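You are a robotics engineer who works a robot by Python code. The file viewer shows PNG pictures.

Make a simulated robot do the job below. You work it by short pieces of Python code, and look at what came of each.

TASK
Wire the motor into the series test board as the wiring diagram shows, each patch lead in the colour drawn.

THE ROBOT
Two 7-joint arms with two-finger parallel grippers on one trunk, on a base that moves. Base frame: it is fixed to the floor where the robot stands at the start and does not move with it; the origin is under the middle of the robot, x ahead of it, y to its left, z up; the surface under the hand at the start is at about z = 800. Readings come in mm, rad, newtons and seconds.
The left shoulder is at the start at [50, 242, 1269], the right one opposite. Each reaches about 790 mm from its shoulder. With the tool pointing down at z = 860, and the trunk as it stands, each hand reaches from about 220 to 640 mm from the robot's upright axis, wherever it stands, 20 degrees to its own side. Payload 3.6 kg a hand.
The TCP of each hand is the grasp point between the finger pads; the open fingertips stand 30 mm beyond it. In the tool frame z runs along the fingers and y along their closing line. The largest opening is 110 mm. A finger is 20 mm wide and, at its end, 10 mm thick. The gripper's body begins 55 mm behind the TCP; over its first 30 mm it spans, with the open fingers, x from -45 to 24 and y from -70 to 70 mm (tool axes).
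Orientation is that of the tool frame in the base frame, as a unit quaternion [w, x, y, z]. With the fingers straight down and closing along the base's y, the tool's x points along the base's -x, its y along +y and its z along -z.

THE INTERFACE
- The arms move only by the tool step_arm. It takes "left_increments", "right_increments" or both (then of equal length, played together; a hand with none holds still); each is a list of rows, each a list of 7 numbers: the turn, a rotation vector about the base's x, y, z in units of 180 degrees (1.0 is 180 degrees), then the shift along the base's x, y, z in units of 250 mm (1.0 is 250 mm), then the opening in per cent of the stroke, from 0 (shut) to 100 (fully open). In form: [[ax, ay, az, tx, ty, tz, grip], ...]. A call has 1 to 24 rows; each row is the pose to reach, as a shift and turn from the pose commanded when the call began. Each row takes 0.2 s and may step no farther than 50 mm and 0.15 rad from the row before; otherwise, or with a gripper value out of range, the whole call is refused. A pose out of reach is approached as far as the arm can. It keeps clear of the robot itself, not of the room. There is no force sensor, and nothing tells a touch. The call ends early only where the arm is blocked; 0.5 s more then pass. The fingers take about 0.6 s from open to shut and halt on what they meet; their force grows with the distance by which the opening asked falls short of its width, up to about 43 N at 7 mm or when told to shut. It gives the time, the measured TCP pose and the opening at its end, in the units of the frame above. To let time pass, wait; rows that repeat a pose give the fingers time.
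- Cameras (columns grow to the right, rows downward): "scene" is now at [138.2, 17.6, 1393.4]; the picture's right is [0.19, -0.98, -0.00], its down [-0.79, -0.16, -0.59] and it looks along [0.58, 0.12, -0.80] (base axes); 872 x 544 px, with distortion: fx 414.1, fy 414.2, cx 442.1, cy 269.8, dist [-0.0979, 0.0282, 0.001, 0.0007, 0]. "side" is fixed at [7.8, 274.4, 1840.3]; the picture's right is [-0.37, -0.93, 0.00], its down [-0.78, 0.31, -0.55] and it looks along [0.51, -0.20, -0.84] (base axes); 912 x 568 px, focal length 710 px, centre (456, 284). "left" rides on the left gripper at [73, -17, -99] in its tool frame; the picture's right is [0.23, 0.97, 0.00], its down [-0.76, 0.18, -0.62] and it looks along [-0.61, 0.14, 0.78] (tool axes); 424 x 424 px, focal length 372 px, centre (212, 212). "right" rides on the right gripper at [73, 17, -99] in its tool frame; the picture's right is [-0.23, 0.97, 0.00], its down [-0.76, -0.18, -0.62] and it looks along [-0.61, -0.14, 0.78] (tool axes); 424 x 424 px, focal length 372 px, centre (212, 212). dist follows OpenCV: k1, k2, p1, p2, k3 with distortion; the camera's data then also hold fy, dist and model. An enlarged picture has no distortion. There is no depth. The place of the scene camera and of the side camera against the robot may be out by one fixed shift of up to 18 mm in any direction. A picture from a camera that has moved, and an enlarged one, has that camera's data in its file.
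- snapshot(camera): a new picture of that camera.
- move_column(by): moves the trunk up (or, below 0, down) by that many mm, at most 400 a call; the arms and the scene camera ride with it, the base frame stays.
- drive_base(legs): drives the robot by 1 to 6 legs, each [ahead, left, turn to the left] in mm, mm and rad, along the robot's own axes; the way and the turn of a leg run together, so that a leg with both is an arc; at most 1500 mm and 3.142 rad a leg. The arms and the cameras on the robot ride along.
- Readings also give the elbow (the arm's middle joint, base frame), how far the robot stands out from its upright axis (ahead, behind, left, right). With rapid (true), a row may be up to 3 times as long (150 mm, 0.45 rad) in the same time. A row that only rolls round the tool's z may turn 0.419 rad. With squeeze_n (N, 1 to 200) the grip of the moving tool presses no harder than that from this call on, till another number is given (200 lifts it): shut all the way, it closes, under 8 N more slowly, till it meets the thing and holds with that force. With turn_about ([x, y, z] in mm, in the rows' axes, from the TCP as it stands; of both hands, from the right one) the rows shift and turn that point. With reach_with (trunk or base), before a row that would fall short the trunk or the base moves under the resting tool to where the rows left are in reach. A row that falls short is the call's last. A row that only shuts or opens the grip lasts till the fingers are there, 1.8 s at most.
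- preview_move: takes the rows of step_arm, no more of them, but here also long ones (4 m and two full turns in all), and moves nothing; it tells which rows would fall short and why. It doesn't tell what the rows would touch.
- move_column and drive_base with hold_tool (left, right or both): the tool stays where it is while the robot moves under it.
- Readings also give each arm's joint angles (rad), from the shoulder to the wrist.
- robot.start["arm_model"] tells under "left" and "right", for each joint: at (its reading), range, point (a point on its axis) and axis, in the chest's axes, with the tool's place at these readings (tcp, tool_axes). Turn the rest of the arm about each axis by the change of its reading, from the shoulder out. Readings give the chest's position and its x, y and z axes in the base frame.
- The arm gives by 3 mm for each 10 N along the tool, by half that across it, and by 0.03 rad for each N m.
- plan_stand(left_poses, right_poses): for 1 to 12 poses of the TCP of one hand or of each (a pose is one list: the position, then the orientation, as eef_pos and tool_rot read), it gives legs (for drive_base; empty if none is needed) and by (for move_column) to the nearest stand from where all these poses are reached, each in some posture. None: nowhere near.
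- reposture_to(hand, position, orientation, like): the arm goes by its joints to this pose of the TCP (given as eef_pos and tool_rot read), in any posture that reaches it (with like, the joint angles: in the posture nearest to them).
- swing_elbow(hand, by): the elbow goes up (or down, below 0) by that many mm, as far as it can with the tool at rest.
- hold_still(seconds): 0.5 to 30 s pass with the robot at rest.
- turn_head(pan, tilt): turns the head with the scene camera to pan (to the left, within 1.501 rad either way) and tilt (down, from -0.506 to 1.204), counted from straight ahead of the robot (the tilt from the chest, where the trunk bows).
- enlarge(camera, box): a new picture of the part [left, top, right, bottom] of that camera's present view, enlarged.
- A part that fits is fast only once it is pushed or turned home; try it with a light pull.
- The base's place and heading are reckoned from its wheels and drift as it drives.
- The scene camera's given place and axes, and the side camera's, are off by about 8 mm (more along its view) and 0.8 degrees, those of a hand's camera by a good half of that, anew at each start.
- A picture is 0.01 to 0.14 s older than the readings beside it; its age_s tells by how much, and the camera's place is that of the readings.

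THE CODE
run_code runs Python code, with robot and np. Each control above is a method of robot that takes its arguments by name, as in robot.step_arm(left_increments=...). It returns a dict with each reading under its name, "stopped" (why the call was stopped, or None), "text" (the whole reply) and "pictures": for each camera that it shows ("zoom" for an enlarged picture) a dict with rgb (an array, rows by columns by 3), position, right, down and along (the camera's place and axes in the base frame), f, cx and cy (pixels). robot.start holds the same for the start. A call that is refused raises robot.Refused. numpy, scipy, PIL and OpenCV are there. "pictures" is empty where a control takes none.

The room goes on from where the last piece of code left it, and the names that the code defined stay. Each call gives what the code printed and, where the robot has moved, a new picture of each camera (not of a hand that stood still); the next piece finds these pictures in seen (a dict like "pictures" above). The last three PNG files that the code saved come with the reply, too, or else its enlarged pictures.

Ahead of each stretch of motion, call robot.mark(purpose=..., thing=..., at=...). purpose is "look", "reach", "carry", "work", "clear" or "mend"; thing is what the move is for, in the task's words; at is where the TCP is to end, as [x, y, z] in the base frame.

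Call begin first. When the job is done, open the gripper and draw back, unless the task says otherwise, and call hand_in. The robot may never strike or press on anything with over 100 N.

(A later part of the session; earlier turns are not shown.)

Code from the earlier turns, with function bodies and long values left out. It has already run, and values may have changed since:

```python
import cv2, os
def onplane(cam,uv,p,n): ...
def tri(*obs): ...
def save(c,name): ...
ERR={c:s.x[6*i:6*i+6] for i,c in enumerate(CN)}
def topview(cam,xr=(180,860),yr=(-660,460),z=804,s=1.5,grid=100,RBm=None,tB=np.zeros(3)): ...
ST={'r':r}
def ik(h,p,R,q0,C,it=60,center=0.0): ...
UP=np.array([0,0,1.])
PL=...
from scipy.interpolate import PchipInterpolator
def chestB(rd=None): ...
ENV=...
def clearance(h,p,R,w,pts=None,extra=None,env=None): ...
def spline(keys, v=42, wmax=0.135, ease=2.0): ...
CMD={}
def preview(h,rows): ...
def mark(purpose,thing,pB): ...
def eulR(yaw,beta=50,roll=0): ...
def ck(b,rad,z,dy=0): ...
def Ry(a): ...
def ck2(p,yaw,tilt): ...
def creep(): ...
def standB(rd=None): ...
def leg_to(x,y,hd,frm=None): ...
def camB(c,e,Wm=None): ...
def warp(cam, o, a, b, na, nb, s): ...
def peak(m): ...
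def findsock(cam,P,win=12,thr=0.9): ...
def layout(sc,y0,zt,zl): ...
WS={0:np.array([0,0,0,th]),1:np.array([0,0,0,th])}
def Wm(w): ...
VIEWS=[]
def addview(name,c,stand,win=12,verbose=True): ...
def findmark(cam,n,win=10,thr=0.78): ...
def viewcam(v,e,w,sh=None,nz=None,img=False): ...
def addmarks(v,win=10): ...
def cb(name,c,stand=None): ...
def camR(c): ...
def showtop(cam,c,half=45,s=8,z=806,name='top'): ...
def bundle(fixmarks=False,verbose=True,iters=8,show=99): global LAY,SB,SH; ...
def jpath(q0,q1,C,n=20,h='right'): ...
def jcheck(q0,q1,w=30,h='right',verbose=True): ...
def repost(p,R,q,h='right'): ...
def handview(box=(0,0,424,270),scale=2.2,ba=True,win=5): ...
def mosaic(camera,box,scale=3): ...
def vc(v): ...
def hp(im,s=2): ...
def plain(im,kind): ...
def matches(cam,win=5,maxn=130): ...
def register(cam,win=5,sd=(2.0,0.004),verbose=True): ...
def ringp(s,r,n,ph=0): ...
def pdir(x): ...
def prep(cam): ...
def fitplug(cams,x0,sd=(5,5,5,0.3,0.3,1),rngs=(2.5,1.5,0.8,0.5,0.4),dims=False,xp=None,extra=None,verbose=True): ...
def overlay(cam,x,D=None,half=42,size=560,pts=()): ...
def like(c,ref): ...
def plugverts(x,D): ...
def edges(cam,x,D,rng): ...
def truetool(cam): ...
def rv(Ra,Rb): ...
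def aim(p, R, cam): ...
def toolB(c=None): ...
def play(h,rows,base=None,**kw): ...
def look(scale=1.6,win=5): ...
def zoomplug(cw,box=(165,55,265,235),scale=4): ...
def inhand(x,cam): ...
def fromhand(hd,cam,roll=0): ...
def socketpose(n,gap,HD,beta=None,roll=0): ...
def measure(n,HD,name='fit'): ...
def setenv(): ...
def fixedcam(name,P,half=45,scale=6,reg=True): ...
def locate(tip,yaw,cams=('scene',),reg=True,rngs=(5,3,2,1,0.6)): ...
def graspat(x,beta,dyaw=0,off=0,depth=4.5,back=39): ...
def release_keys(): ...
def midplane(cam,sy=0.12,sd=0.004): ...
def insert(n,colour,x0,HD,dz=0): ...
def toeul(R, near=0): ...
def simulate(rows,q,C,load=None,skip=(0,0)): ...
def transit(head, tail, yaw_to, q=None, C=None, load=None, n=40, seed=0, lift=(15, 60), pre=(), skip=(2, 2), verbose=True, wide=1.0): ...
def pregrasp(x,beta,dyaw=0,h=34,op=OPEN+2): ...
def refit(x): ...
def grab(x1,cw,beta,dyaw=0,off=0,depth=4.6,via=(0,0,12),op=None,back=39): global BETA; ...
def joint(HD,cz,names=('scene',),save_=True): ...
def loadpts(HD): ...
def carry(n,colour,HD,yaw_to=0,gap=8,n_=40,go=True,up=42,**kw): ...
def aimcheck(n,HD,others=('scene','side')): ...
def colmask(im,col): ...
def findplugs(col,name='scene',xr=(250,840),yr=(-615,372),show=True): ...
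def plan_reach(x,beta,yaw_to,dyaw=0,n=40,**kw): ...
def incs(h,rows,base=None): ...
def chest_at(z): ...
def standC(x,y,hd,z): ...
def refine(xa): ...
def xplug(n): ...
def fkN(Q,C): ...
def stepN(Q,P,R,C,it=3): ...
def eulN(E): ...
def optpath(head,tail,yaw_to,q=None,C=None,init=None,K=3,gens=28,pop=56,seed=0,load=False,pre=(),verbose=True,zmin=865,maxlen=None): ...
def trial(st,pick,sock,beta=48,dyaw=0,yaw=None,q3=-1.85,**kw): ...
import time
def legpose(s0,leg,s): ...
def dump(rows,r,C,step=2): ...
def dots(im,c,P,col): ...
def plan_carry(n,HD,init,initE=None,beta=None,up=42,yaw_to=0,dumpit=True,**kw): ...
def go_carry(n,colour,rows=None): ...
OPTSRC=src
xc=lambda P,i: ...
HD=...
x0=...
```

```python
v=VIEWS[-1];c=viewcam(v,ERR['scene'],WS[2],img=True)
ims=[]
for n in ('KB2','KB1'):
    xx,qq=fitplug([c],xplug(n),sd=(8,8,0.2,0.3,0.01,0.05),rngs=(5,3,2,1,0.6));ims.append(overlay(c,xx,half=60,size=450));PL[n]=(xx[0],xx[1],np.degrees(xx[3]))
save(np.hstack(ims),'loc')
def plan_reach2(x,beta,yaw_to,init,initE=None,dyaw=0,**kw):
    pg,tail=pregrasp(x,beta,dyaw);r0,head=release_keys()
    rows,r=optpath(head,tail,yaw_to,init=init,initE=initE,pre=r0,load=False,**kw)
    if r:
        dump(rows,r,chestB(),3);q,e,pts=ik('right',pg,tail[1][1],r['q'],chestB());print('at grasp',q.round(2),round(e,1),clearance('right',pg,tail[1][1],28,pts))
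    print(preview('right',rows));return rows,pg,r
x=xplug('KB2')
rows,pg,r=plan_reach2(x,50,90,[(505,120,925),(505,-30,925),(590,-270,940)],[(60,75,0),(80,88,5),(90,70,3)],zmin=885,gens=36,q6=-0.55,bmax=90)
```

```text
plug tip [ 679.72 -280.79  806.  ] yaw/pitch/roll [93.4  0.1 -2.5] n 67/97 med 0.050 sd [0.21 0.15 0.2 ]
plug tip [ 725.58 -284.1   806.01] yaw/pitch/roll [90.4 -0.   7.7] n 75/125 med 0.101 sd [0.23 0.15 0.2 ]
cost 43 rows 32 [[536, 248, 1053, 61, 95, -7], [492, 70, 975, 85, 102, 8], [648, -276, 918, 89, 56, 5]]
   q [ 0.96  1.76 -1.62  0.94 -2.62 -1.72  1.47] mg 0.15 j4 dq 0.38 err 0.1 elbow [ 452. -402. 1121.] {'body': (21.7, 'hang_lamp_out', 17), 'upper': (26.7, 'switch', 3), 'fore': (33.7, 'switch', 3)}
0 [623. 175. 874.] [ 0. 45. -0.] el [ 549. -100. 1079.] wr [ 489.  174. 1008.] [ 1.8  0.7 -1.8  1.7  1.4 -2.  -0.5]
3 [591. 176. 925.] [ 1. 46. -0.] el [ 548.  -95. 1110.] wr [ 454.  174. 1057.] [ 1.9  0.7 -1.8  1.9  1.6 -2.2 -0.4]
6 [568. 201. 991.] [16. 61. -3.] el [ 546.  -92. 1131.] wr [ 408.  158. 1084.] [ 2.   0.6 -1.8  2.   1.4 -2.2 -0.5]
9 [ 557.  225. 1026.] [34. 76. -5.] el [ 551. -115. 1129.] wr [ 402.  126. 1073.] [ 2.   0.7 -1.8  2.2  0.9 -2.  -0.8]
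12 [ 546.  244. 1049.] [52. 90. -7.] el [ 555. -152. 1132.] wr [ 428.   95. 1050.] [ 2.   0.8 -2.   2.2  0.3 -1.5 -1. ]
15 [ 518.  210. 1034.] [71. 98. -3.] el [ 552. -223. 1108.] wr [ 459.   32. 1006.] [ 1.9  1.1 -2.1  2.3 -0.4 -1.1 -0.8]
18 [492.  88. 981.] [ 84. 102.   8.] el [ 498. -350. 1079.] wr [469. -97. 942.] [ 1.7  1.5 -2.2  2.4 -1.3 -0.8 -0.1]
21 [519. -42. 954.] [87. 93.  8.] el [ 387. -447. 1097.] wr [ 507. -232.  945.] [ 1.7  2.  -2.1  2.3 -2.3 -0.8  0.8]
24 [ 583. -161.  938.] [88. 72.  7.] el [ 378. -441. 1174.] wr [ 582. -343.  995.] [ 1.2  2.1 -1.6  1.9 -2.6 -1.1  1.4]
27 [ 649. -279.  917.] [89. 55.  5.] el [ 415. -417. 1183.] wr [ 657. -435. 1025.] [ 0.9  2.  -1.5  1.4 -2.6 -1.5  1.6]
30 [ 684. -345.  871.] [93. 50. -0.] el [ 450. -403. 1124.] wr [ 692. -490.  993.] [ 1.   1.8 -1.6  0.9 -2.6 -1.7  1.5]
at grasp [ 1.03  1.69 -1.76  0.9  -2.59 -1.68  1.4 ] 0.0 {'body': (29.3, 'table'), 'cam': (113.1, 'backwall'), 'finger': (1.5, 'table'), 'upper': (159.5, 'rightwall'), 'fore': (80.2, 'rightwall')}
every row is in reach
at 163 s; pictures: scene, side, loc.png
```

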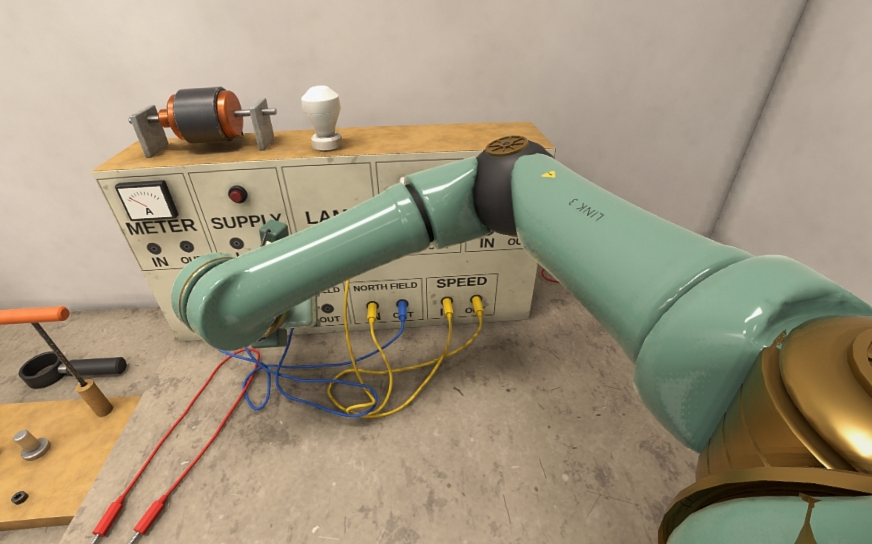

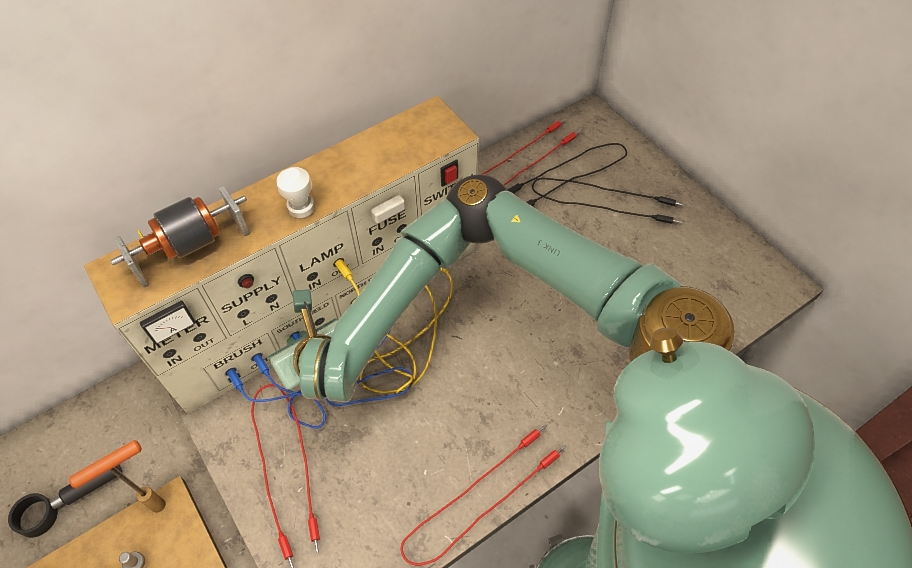

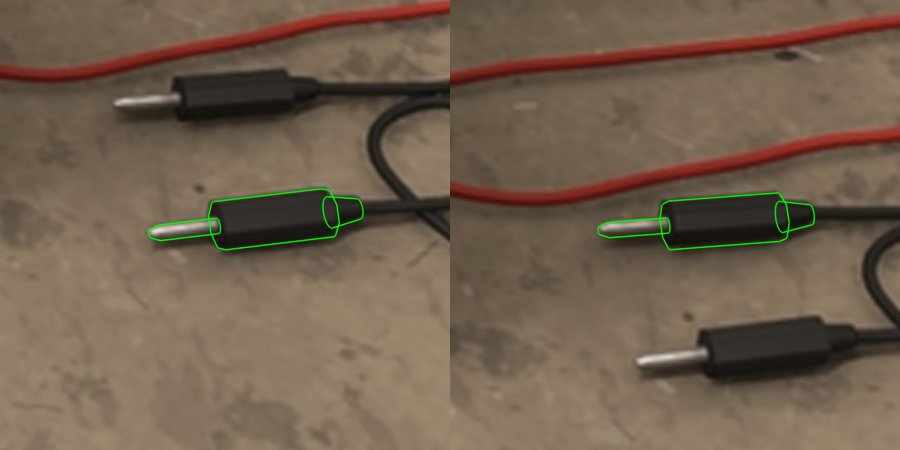

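```python
src=OPTSRC.replace("np.full(4,92.),np.full(5,82.)","np.full(4,80.),np.full(5,76.)")
OPTSRC=src;exec(src,globals())
cand=[]
for seed in (1,2):
    rows,pg,r=plan_reach2(x,50,90,[(512,175,930),(497,20,925),(590,-240,935)],[(66,74,-3),(80,92,8),(90,68,3)],zmin=885,gens=36,q6=-0.55,bmax=92,seed=seed,xcost=lambda P,i:0.03*np.clip(P[:,1]-200,0,None)+0.01*np.clip(P[:,2]-970,0,None));cand.append(rows)
```

```text
cost 35 rows 31 [[510, 194, 972, 68, 89, -11], [500, 56, 931, 79, 92, 6], [588, -220, 924, 81, 76, 5]]
   q [ 0.95  1.76 -1.61  0.94 -2.62 -1.72  1.47] mg 0.15 j4 dq 0.41 err 0.1 elbow [ 452. -401. 1122.] {'body': (21.2, 'hang_lamp_out', 16), 'upper': (18.1, 'switch', 10), 'fore': (25.1, 'switch', 10)}
0 [623. 175. 874.] [ 0. 45. -0.] el [ 549. -100. 1079.] wr [ 489.  174. 1008.] [ 1.8  0.7 -1.8  1.7  1.4 -2.  -0.5]
3 [588. 175. 916.] [ 1. 46. -0.] el [ 548.  -94. 1105.] wr [ 452.  172. 1048.] [ 1.9  0.7 -1.8  1.9  1.6 -2.1 -0.4]
6 [552. 181. 947.] [19. 58. -3.] el [ 549. -101. 1112.] wr [ 397.  136. 1046.] [ 1.9  0.7 -1.8  2.1  1.4 -2.2 -0.5]
9 [533. 187. 961.] [37. 71. -7.] el [ 555. -135. 1106.] wr [ 386.   84. 1022.] [ 1.9  0.8 -2.   2.3  0.8 -2.  -0.7]
12 [519. 193. 969.] [ 56.  83. -10.] el [ 556. -181. 1111.] wr [411.  38. 991.] [ 1.9  0.9 -2.2  2.3  0.2 -1.5 -0.9]
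15 [505. 161. 959.] [73. 91. -5.] el [ 543. -259. 1092.] wr [450. -21. 956.] [ 1.9  1.2 -2.3  2.3 -0.6 -1.  -0.8]
18 [502.  28. 930.] [79. 92.  6.] el [ 453. -401. 1081.] wr [ 466. -159.  923.] [ 1.7  1.7 -2.3  2.4 -1.6 -0.7 -0.1]
21 [ 537. -105.  927.] [80. 86.  6.] el [ 345. -465. 1109.] wr [ 505. -291.  941.] [ 1.6  2.1 -2.1  2.2 -2.5 -0.8  0.9]
24 [ 593. -229.  924.] [81. 75.  5.] el [ 350. -457. 1158.] wr [ 568. -411.  974.] [ 1.3  2.1 -1.8  1.8 -2.5 -1.2  1.3]
27 [ 667. -330.  909.] [91. 55.  1.] el [ 424. -418. 1154.] wr [ 671. -485. 1019.] [ 1.   1.9 -1.6  1.1 -2.6 -1.7  1.5]
30 [ 683. -341.  862.] [93. 50. -0.] el [ 452. -401. 1122.] wr [ 692. -487.  985.] [ 0.9  1.8 -1.6  0.9 -2.6 -1.7  1.5]
at grasp [ 1.01  1.69 -1.74  0.9  -2.59 -1.68  1.4 ] 0.0 {'body': (29.3, 'table'), 'cam': (113.1, 'backwall'), 'finger': (1.5, 'table'), 'upper': (159.9, 'rightwall'), 'fore': (80.2, 'rightwall')}
every row is in reach
cost 35 rows 30 [[510, 198, 965, 62, 88, -7], [506, 34, 930, 76, 93, 4], [594, -236, 932, 77, 71, 0]]
   q [ 0.89  1.76 -1.58  0.94 -2.59 -1.72  1.46] mg 0.15 j4 dq 0.42 err 0.1 elbow [ 453. -400. 1123.] {'body': (20.8, 'hang_lamp_out', 15), 'upper': (17.9, 'switch', 10), 'fore': (24.9, 'switch', 10)}
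0 [623. 175. 874.] [ 0. 45. -0.] el [ 549. -100. 1079.] wr [ 489.  174. 1008.] [ 1.8  0.7 -1.8  1.7  1.4 -2.  -0.5]
3 [587. 175. 915.] [ 1. 46. -0.] el [ 548.  -94. 1105.] wr [ 451.  172. 1047.] [ 1.9  0.6 -1.8  1.9  1.6 -2.1 -0.4]
6 [548. 183. 945.] [19. 59. -3.] el [ 549.  -98. 1110.] wr [ 392.  135. 1042.] [ 1.9  0.7 -1.9  2.1  1.3 -2.2 -0.4]
9 [527. 191. 958.] [38. 73. -5.] el [ 554. -128. 1104.] wr [ 380.   84. 1014.] [ 1.9  0.8 -2.   2.3  0.8 -2.  -0.7]
12 [513. 198. 964.] [57. 85. -7.] el [ 557. -171. 1109.] wr [407.  40. 980.] [ 1.9  0.9 -2.2  2.3  0.1 -1.5 -0.8]
15 [507. 124. 944.] [72. 92. -1.] el [ 530. -294. 1083.] wr [450. -57. 937.] [ 1.8  1.3 -2.3  2.4 -0.8 -1.  -0.6]
18 [510. -13. 930.] [77. 92.  3.] el [ 413. -432. 1083.] wr [ 465. -197.  922.] [ 1.8  1.9 -2.3  2.4 -1.8 -0.7  0.1]
21 [ 550. -144.  931.] [77. 82.  2.] el [ 327. -468. 1134.] wr [ 508. -328.  958.] [ 1.5  2.2 -2.   2.1 -2.5 -0.8  1. ]
24 [ 613. -266.  930.] [79. 66.  0.] el [ 355. -448. 1187.] wr [ 581. -438. 1006.] [ 1.2  2.2 -1.7  1.7 -2.6 -1.2  1.3]
27 [ 684. -349.  895.] [93. 50.  0.] el [ 446. -404. 1139.] wr [ 692. -495. 1017.] [ 0.9  1.8 -1.5  0.9 -2.6 -1.8  1.5]
at grasp [ 0.94  1.69 -1.69  0.9  -2.57 -1.68  1.39] 0.1 {'body': (29.3, 'table'), 'cam': (113.1, 'backwall'), 'finger': (1.5, 'table'), 'upper': (161.1, 'rightwall'), 'fore': (80.3, 'rightwall')}
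every row is in reach
at 163 s; pictures: scene, side
```

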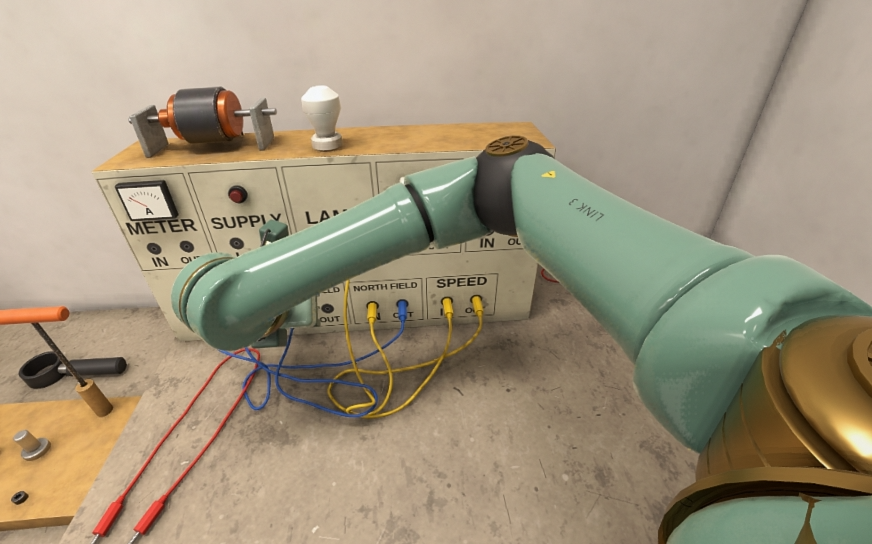

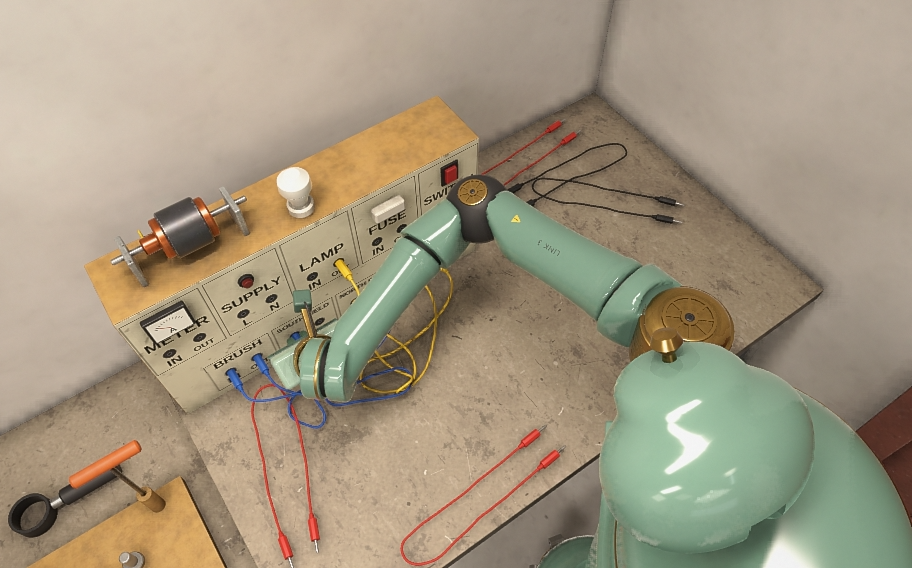

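```python
mark('reach','black patch lead',pg)
if play('right',cand[1]):
    x1,qq,cw=refit(x)
```

```text
t 170.2 right at [ 684.5 -341.4  862. ] track [ 1.2 -0.  -0.5] [ 0. -4. -1.] w 28.8 q [0.76, 1.77, -1.5, 0.94, -2.54, -1.72, 1.43] elbow [ 454. -397. 1126.]
reg board 0 table 78 med 0.02 in 74 shift [-1.1 -1.4  0. ] rot [-1.1  1.4 -0.1]
plug tip [ 680.38 -279.83  806.  ] yaw/pitch/roll [91.7 -0.2 -2.1] n 125/145 med 0.026 sd [0.07 0.1  0.14]
true-cmd [-0.1 -2.1 -0.2]
at 170 s; pictures: scene, right, side, pre.png
```

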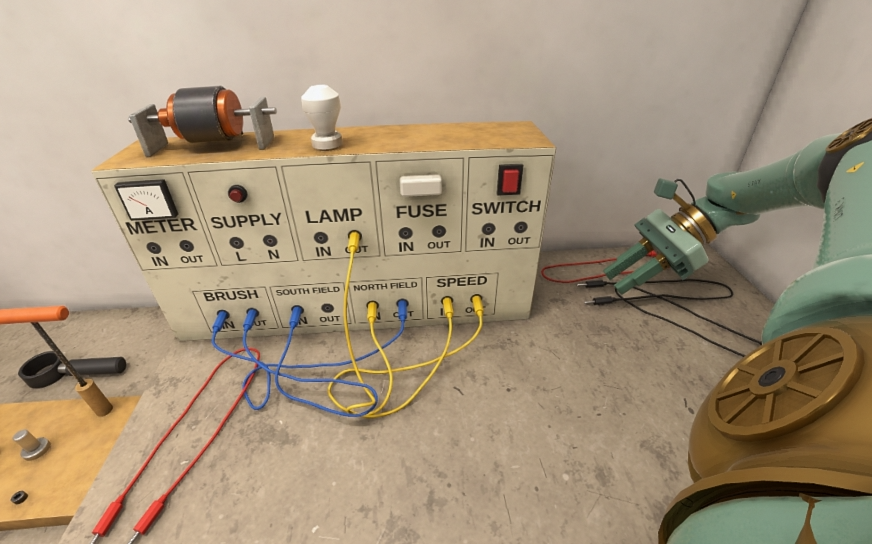

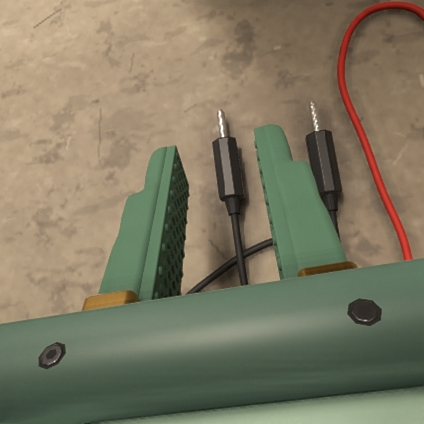

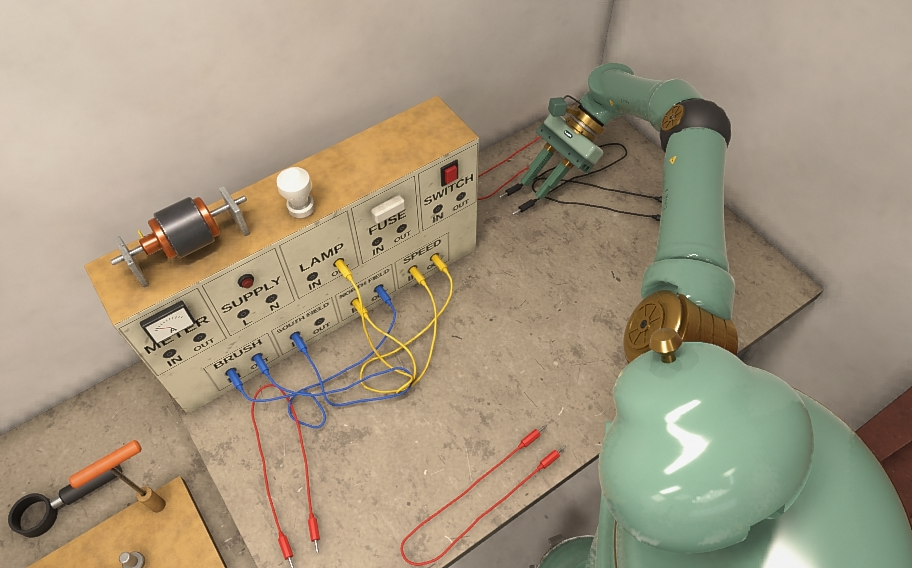

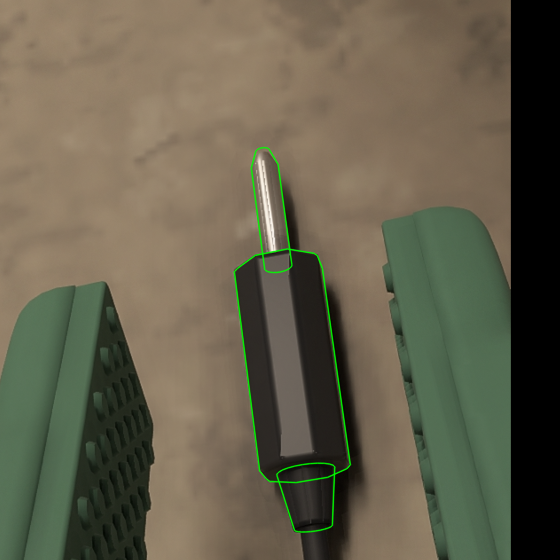

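```python
HD=grab(x1,cw,50,depth=4.6)
if HD is not None:
    HD=joint(HD,ST['cz'])
    OFF=np.array([1.0,3.0,0.0])
    rows,r=plan_carry('meter_in',HD,[(575,-245,925),(495,10,925),(495,250,985)],[(85,72,3),(80,90,6),(55,72,-3)],zmin=885,gens=36,q6=-0.55,bmax=92,ezend=1080,xcost=lambda P,i:0.05*np.clip(P[:,1]-338,0,None))
```

```text
t 172.0 right at [ 682.  -332.6  828. ] track [-0.1 -0.2 -0.5] [-1. -4. -1.] w 10.6 q [0.74, 1.72, -1.55, 0.95, -2.51, -1.62, 1.35] elbow [ 464. -395. 1113.]
reg board 0 table 41 med 0.02 in 41 shift [-0.3 -2.1  0.6] rot [-1.   0.   0.2]
off [-0.4 -0.9  0.6] lowest 801.9
plug tip [ 680.33 -280.17  806.  ] yaw/pitch/roll [91.2 -0.   0.5] n 76/92 med 0.043 sd [0.09 0.09 0.1 ]
plug tip [ 680.2  -280.33  805.44] yaw/pitch/roll [91.5 -2.1  2.4] n 77/86 med 0.033 sd [0.09 0.24 0.52]
flat False (array([17.513,  0.26 , 57.307]), array([0.615, 0.004, 0.789]))
reg board 111 table 88 med 0.03 in 199 shift [-0.4 -0.3  0.2] rot [ 0.1 -0.2  0.1]
plug tip [ 680.21 -280.32  805.39] yaw/pitch/roll [91.5 -2.   1.4] n 138/164 med 0.054 sd [0.07 0.04 0.18]
(array([17.481,  0.272, 57.35 ]), array([0.617, 0.004, 0.787]))
cost 31 rows 27 [[597, -205, 938, 82, 72, -1], [495, 70, 926, 81, 90, 4], [545, 250, 954, 31, 65, 4]]
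   q [ 1.97  0.11 -1.84  1.09  1.59 -1.97 -0.71] mg 0.15 j4 dq 0.41 err 0.1 elbow [ 464.   50. 1142.] {'body': (19.3, 'thandle', 23), 'finger': (13.0, 'thandle', 23), 'upper': (24.6, 'switch', 16), 'fore': (31.6, 'switch', 16)}
0 [ 682. -332.  838.] [92. 50.  0.] el [ 461. -393. 1119.] wr [ 687. -478.  960.] [ 0.7  1.7 -1.5  1.  -2.5 -1.6  1.4]
3 [ 648. -286.  918.] [87. 59. -0.] el [ 409. -419. 1188.] wr [ 639. -449. 1014.] [ 0.9  2.  -1.5  1.4 -2.5 -1.4  1.3]
6 [ 579. -168.  938.] [82. 76. -1.] el [ 364. -445. 1183.] wr [ 552. -350.  984.] [ 1.1  2.1 -1.7  2.  -2.4 -1.   1. ]
9 [522. -42. 931.] [82. 85.  2.] el [ 396. -441. 1116.] wr [ 495. -229.  946.] [ 1.5  1.9 -2.   2.3 -2.2 -0.6  0.5]
12 [496.  86. 926.] [81. 89.  4.] el [ 501. -347. 1078.] wr [ 465. -102.  929.] [ 1.8  1.5 -2.3  2.3 -1.2 -0.7 -0.4]
15 [517. 171. 935.] [61. 79.  4.] el [ 553. -221. 1099.] wr [429.   6. 970.] [ 1.9  1.  -2.2  2.4 -0.1 -1.3 -0.8]
18 [539. 228. 948.] [39. 68.  4.] el [ 549. -108. 1133.] wr [ 404.  114. 1018.] [ 2.   0.7 -2.1  2.2  0.8 -1.7 -0.6]
21 [549. 294. 974.] [16. 58.  2.] el [ 509.  -10. 1151.] wr [ 395.  245. 1073.] [ 2.   0.3 -1.9  1.7  1.4 -1.9 -0.5]
24 [567. 338. 999.] [ 0. 52. -0.] el [ 459.   53. 1152.] wr [ 418.  337. 1117.] [ 2.   0.1 -1.8  1.2  1.7 -2.  -0.6]
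every row is in reach
at 172 s; pictures: scene, right, side, fit.png, joint.png
```

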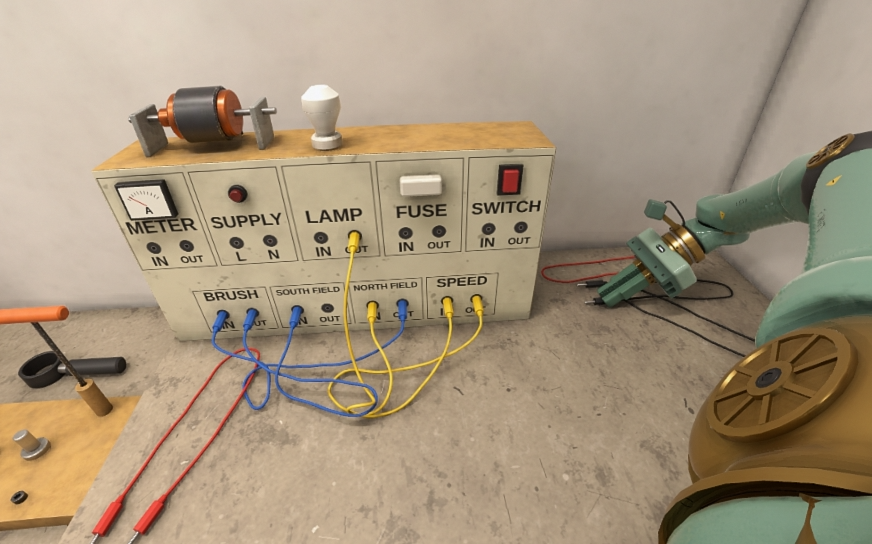

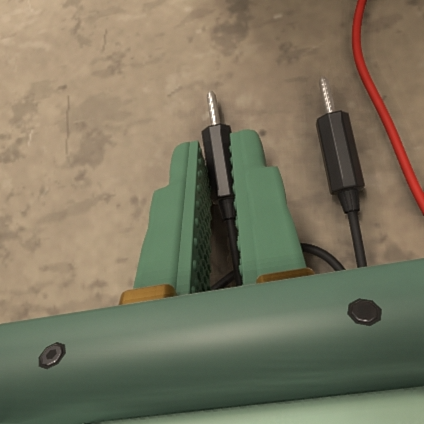

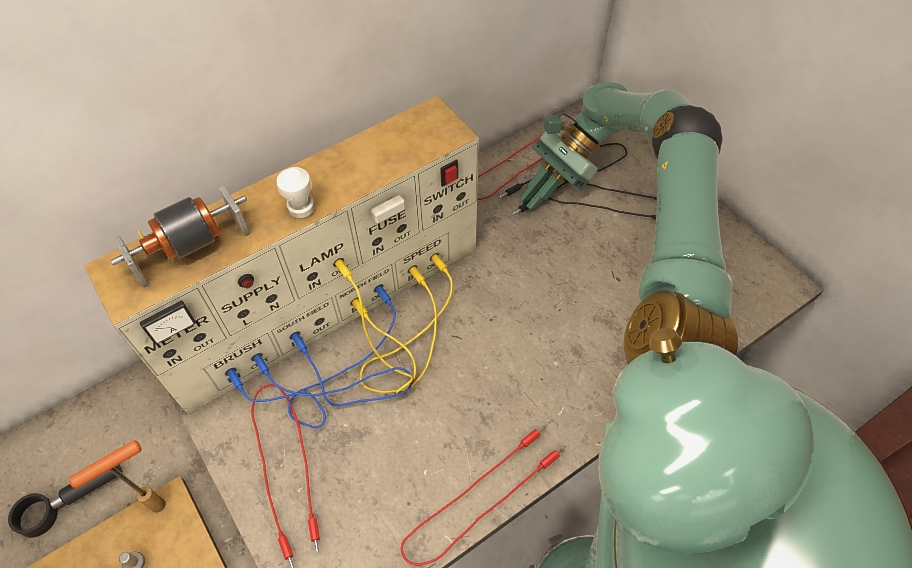

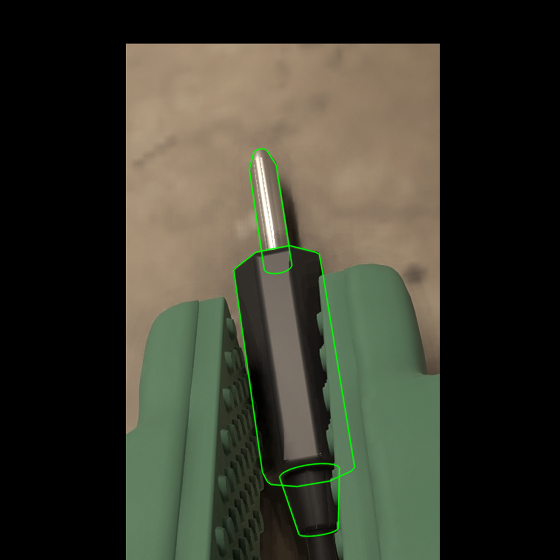

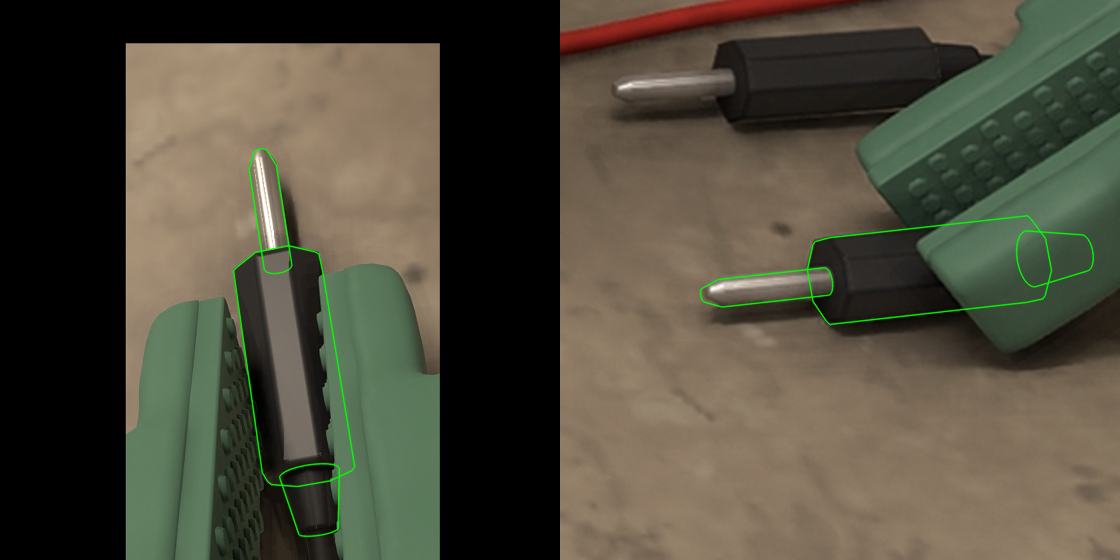

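```python
from scipy.linalg import solve_banded
def resamp(P,n):
    P=np.array(P,float);s=np.r_[0,np.cumsum(np.linalg.norm(np.diff(P,axis=0),axis=1))];f=PchipInterpolator(s,P);Q=f(np.linspace(0,s[-1],400));s=np.r_[0,np.cumsum(np.linalg.norm(np.diff(Q,axis=0),axis=1))]
    return np.stack([np.interp(np.linspace(0,s[-1],n),s,Q[:,k]) for k in range(P.shape[1])],1),s[-1]
def dragsim(shape,rows,HD,start=None,Lg=42,mu=0.7,mplug=10,dt=0.001,pinned=False,tail=0.5):
    # shape: xy(z) from held plug's rear to free plug's tip
    n=31;P,L=resamp(shape,n);P=P if P.shape[1]==3 else np.c_[P,np.full(n,802.)];l=np.linalg.norm(np.diff(P,axis=0),axis=1);h=l.mean();g=9810.
    m=np.ones(n);m[-3:]=mplug/3+1;w=1/m;w[:2]=0;k=np.full(n-2,g*Lg**3/h**4);k[-2:]*=8
    if pinned: w[-4:]=0
    rr=[start or CMD['right']]+list(rows);A=np.array([[p+R@(HD[0]-HD[1]*s) for s in(56-h,56)] for p,R,_ in rr]);T=np.arange(len(rr))*0.2;P[:2]=A[0];l[1]=np.linalg.norm(P[2]-P[1])
    tt=np.arange(0,T[-1]+tail,dt);AA=PchipInterpolator(T,A)(np.minimum(tt,T[-1]));V=np.zeros_like(P);tr=[]
    for it in range(len(tt)):
        B=(P[:-2]-2*P[1:-1]+P[2:]+0.004*(V[:-2]-2*V[1:-1]+V[2:]))*k[:,None];F=np.zeros_like(P);F[:-2]-=B;F[1:-1]+=2*B;F[2:]-=B
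        V=V*(1-1.0*dt)+dt*F*w[:,None];V[:,2]-=g*dt*(w>0);X=P+V*dt;X[:2]=AA[it]
        for j in range(2):
            d=np.diff(X[1:],axis=0);ln=np.linalg.norm(d,axis=1);u=d/ln[:,None];c=ln-l[1:];ww=w[1:];ab=np.zeros((3,n-2));ab[1]=ww[:-1]+ww[1:]+1e-6;o=-ww[1:-1]*(u[:-1]*u[1:]).sum(1);ab[0,1:]=o;ab[2,:-1]=o
            lam=solve_banded((1,1),ab,c,check_finite=False)[:,None]*u;X[1:-1]+=ww[:-1,None]*lam;X[2:]-=ww[1:,None]*lam
            if j==0:
                pen=np.clip(802-X[:,2],0,None)*(w>0);X[:,2]+=pen;D=X[:,:2]-P[:,:2];X[:,:2]-=D*np.minimum(1,mu*pen/np.maximum(np.linalg.norm(D,axis=1),1e-9))[:,None]
                a=X[:,0]-652;b=X[:,1]+184;ins=(a>0)&(b>0)&(X[:,0]<764)&(w>0);X[:,0]-=np.where(ins&(a<b),a,0);X[:,1]-=np.where(ins&(a>=b),b,0)
        V=(X-P)/dt;P=X
        if it%400==0: tr.append(P.copy())
    return P,tr,L
def showsim(P,tr,name='sim',bg=None):
    im=BG.copy() if bg is None else bg
    f=lambda Q:np.stack([(460-Q[:,1])*1.2,(860-Q[:,0])*1.2],1).astype(np.int32)
    for Q in tr: cv2.polylines(im,[f(Q)],False,(0,255,255),1)
    cv2.polylines(im,[f(P)],False,(255,0,255),2);save(im,name);d=P[-1]-P[-3];print('free tip',P[-1].round(),'yaw',np.degrees(np.arctan2(d[1],d[0])).round())
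BG=topview(viewcam(VIEWS[-1],ERR['scene'],WS[2],img=True),s=1.2,RBm=np.eye(3))
shapeB=[(682,-315),(682,-336),(686,-400),(680,-480),(678,-540),(700,-563),(725,-535),(730,-480),(727,-400),(726,-340),(726,-284)]
t0=time.time();P,tr,L=dragsim(shapeB,rows,HD);print(L,time.time()-t0);showsim(P,tr)
# T-handle
s1=cb('scene',mosaic('scene',[0,280,130,360],6));s2=cb('side',mosaic('side',[40,420,176,505],6));save(np.hstack([cv2.resize(s1['rgb'],None,fx=1,fy=1)[:500],s2['rgb'][:500]]),'th');print(s1['rgb'].shape)
```

```text
549.618315145475 2.7206363677978516
free tip [ 632. -114.  802.] yaw -79.0
(545, 872, 3)
at 172 s; pictures: sim.png, th.png
```

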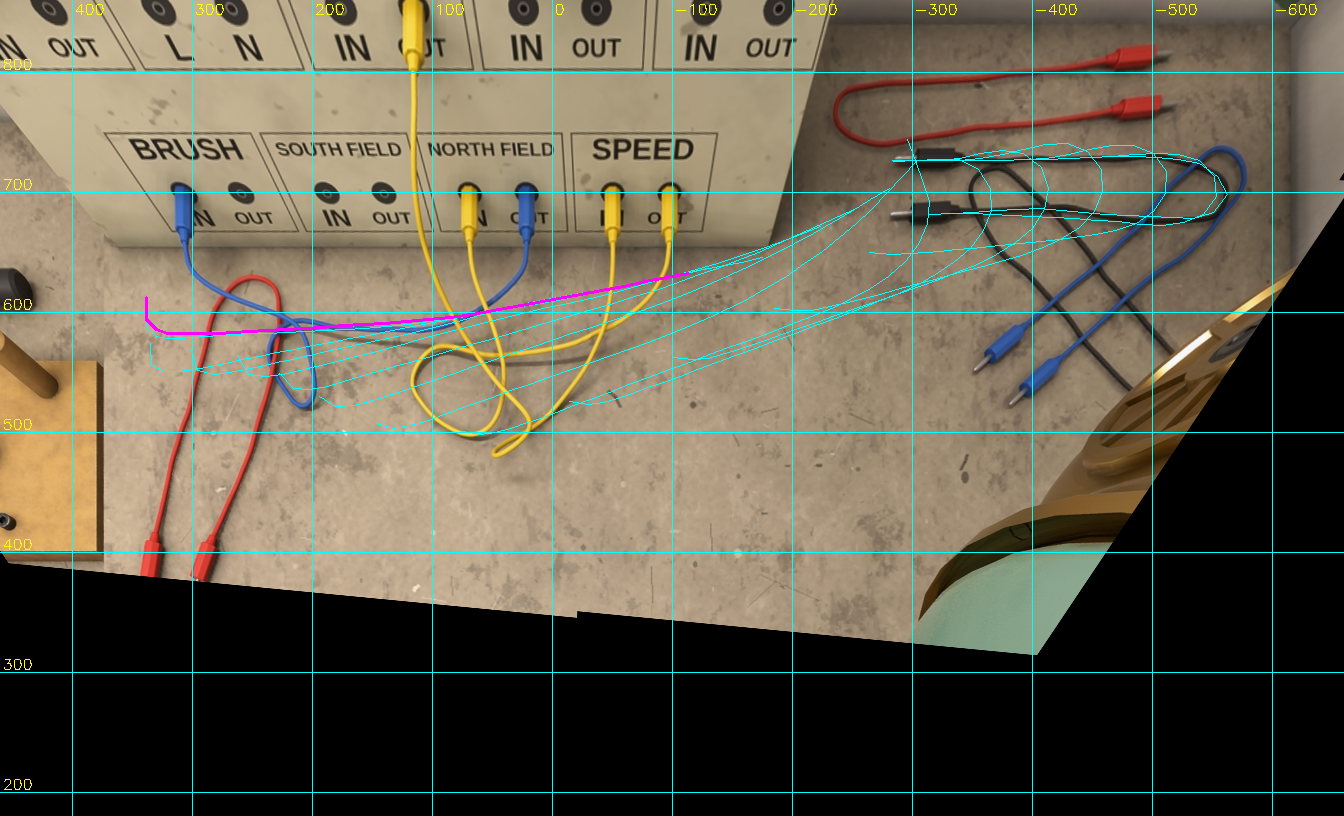

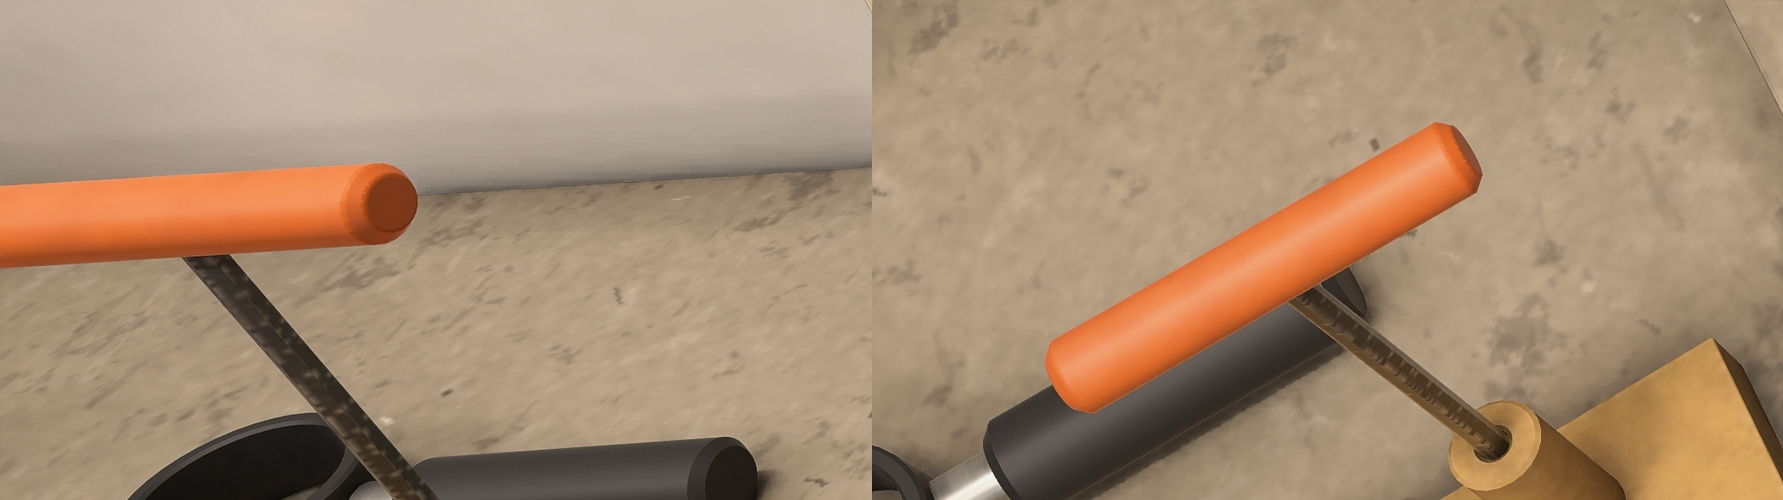

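```python
print(tri((s1,(392,203)),(s2,(1465-872,153))))
print(onplane(s2,(1062-872,383),tri((s1,(392,203)),(s2,(1465-872,153)))[0] if isinstance(tri((s1,(392,203)),(s2,(1465-872,153))),tuple) else tri((s1,(392,203)),(s2,(1465-872,153))),np.array([0,0,1.])))
def keyrows(keys,v=44): return spline([(np.array(k[:3],float),eulR(*k[3:]),0) for k in keys],v=v)
# blue case as a check
kb=[(586,-390,830,131,52,0),(586,-390,872,131,52,0),(533,-209,946,110,82,3),(497,18,925,80,93,8),(509,213,942,76,79,-5),(560,235,882,0,53,0),(620,236,872,0,53,0)]
rb=keyrows(kb);P,tr,L=dragsim([(573,-376),(586,-392),(640,-450),(700,-505),(735,-555),(715,-577),(670,-540),(600,-468),(560,-422),(524,-382)],rb[1:],HD,start=rb[0]);print(L);showsim(P,tr)
pc=CMD['right'][0];k0=[(*pc,92,50,0),(*(pc+UP*42),92,50,0)];k1=[(560,337,1001,0,52,0),(620,334,991,0,52,0)]
for mid in ([(540,-230,900,100,75,0),(420,-20,900,110,88,0),(430,220,930,80,80,0)],[(540,-230,900,100,75,0),(380,0,900,115,88,0),(370,240,920,90,80,0)],[(540,-230,900,100,75,0),(420,50,900,110,88,0),(400,310,920,90,80,0)],[(540,-230,900,100,75,0),(340,20,900,115,88,0),(330,200,920,90,80,0)]):
    rb=keyrows(k0+mid+k1);P,tr,L=dragsim(shapeB,rb,HD);print(len(rb));showsim(P,tr)
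```

```text
(array([576.96 , 423.163, 934.013]), [0.3, 0.3])
[576.905 512.51  934.013]
549.3648573621156
free tip [ 536. -272.  802.] yaw -86.0
32
free tip [ 597. -120.  802.] yaw -73.0
35
free tip [ 566. -117.  802.] yaw -72.0
36
free tip [ 585. -115.  802.] yaw -67.0
34
free tip [ 544. -117.  802.] yaw -76.0
at 172 s; pictures: sim.png
```

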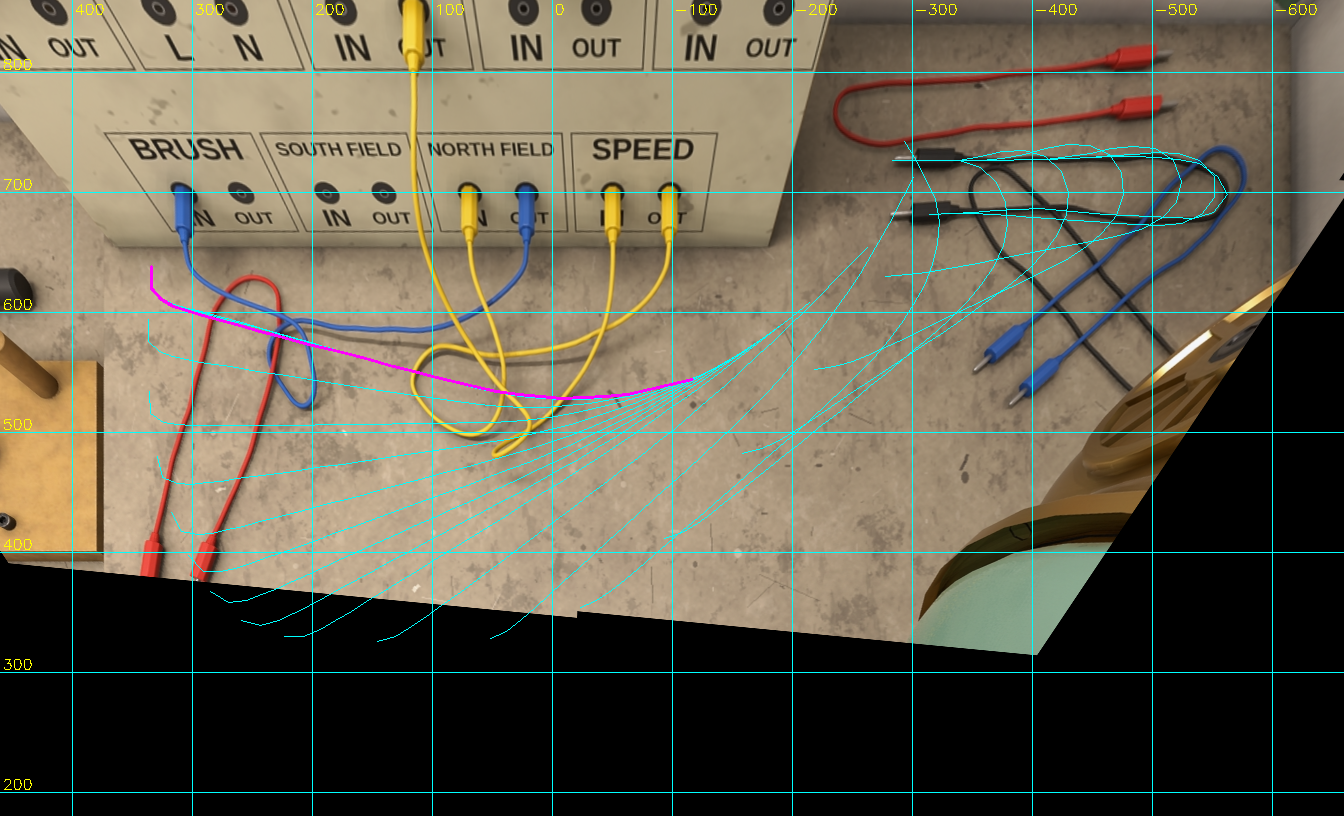

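```python
ENV['thandle']=((563,415,800),(591,518,947))
rows,r=plan_carry('south_out',HD,[(590,-205,930),(495,60,926),(520,140,935)],[(82,72,0),(80,90,4),(45,70,0)],zmin=885,gens=40,q6=-0.55,bmax=92,ezend=1090,xcost=lambda P,i:0.06*np.clip(P[:,1]-135,0,None)+0.01*np.clip(P[:,2]-950,0,None))
P,tr,L=dragsim(shapeB,rows,HD);showsim(P,tr)
P,tr,L=dragsim([(a,b+(15 if b<-470 else 0)) for a,b in shapeB],rows,HD);showsim(P,tr,'sim2')
```

```text
cost 33 rows 26 [[587, -194, 921, 76, 74, -1], [499, 58, 921, 77, 89, 13], [523, 134, 891, 51, 71, 14]]
   q [ 1.97  0.67 -2.15  2.    1.41 -2.01 -0.2 ] mg 0.12 j4 dq 0.41 err 0.1 elbow [ 549. -104. 1125.] {'body': (20.2, 'hang_lamp_out', 13), 'upper': (19.7, 'switch', 18), 'fore': (26.7, 'switch', 18)}
0 [ 682. -332.  838.] [92. 50.  0.] el [ 461. -393. 1119.] wr [ 687. -478.  960.] [ 0.7  1.7 -1.5  1.  -2.5 -1.6  1.4]
3 [ 647. -287.  905.] [85. 59. -0.] el [ 410. -420. 1184.] wr [ 632. -450. 1002.] [ 0.9  2.  -1.6  1.4 -2.5 -1.4  1.3]
6 [ 576. -171.  921.] [76. 76. -0.] el [ 356. -452. 1172.] wr [ 532. -351.  966.] [ 1.2  2.1 -1.8  2.  -2.4 -0.9  0.9]
9 [523. -43. 921.] [77. 85.  7.] el [ 390. -446. 1104.] wr [ 481. -227.  937.] [ 1.6  2.  -2.1  2.3 -2.  -0.6  0.4]
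12 [500.  76. 919.] [75. 88. 13.] el [ 498. -350. 1078.] wr [ 453. -108.  926.] [ 1.8  1.5 -2.3  2.4 -1.  -0.8 -0.3]
15 [521. 133. 892.] [53. 72. 14.] el [ 549. -239. 1090.] wr [424. -20. 948.] [ 1.9  1.1 -2.3  2.4 -0.  -1.3 -0.6]
18 [533. 133. 887.] [29. 62. 10.] el [ 557. -160. 1111.] wr [394.  37. 975.] [ 1.9  0.8 -2.2  2.4  0.7 -1.8 -0.3]
21 [543. 130. 885.] [ 7. 54.  3.] el [ 546.  -95. 1135.] wr [391. 107. 997.] [ 2.   0.6 -2.2  2.2  1.4 -2.1 -0. ]
24 [587. 129. 873.] [ 0. 52. -0.] el [ 549. -101. 1127.] wr [437. 129. 991.] [ 2.   0.7 -2.2  2.   1.4 -2.  -0.2]
every row is in reach
free tip [ 732. -306.  802.] yaw -35.0
free tip [ 714. -294.  802.] yaw -50.0
at 172 s; pictures: scene, side, sim.png, sim2.png
```

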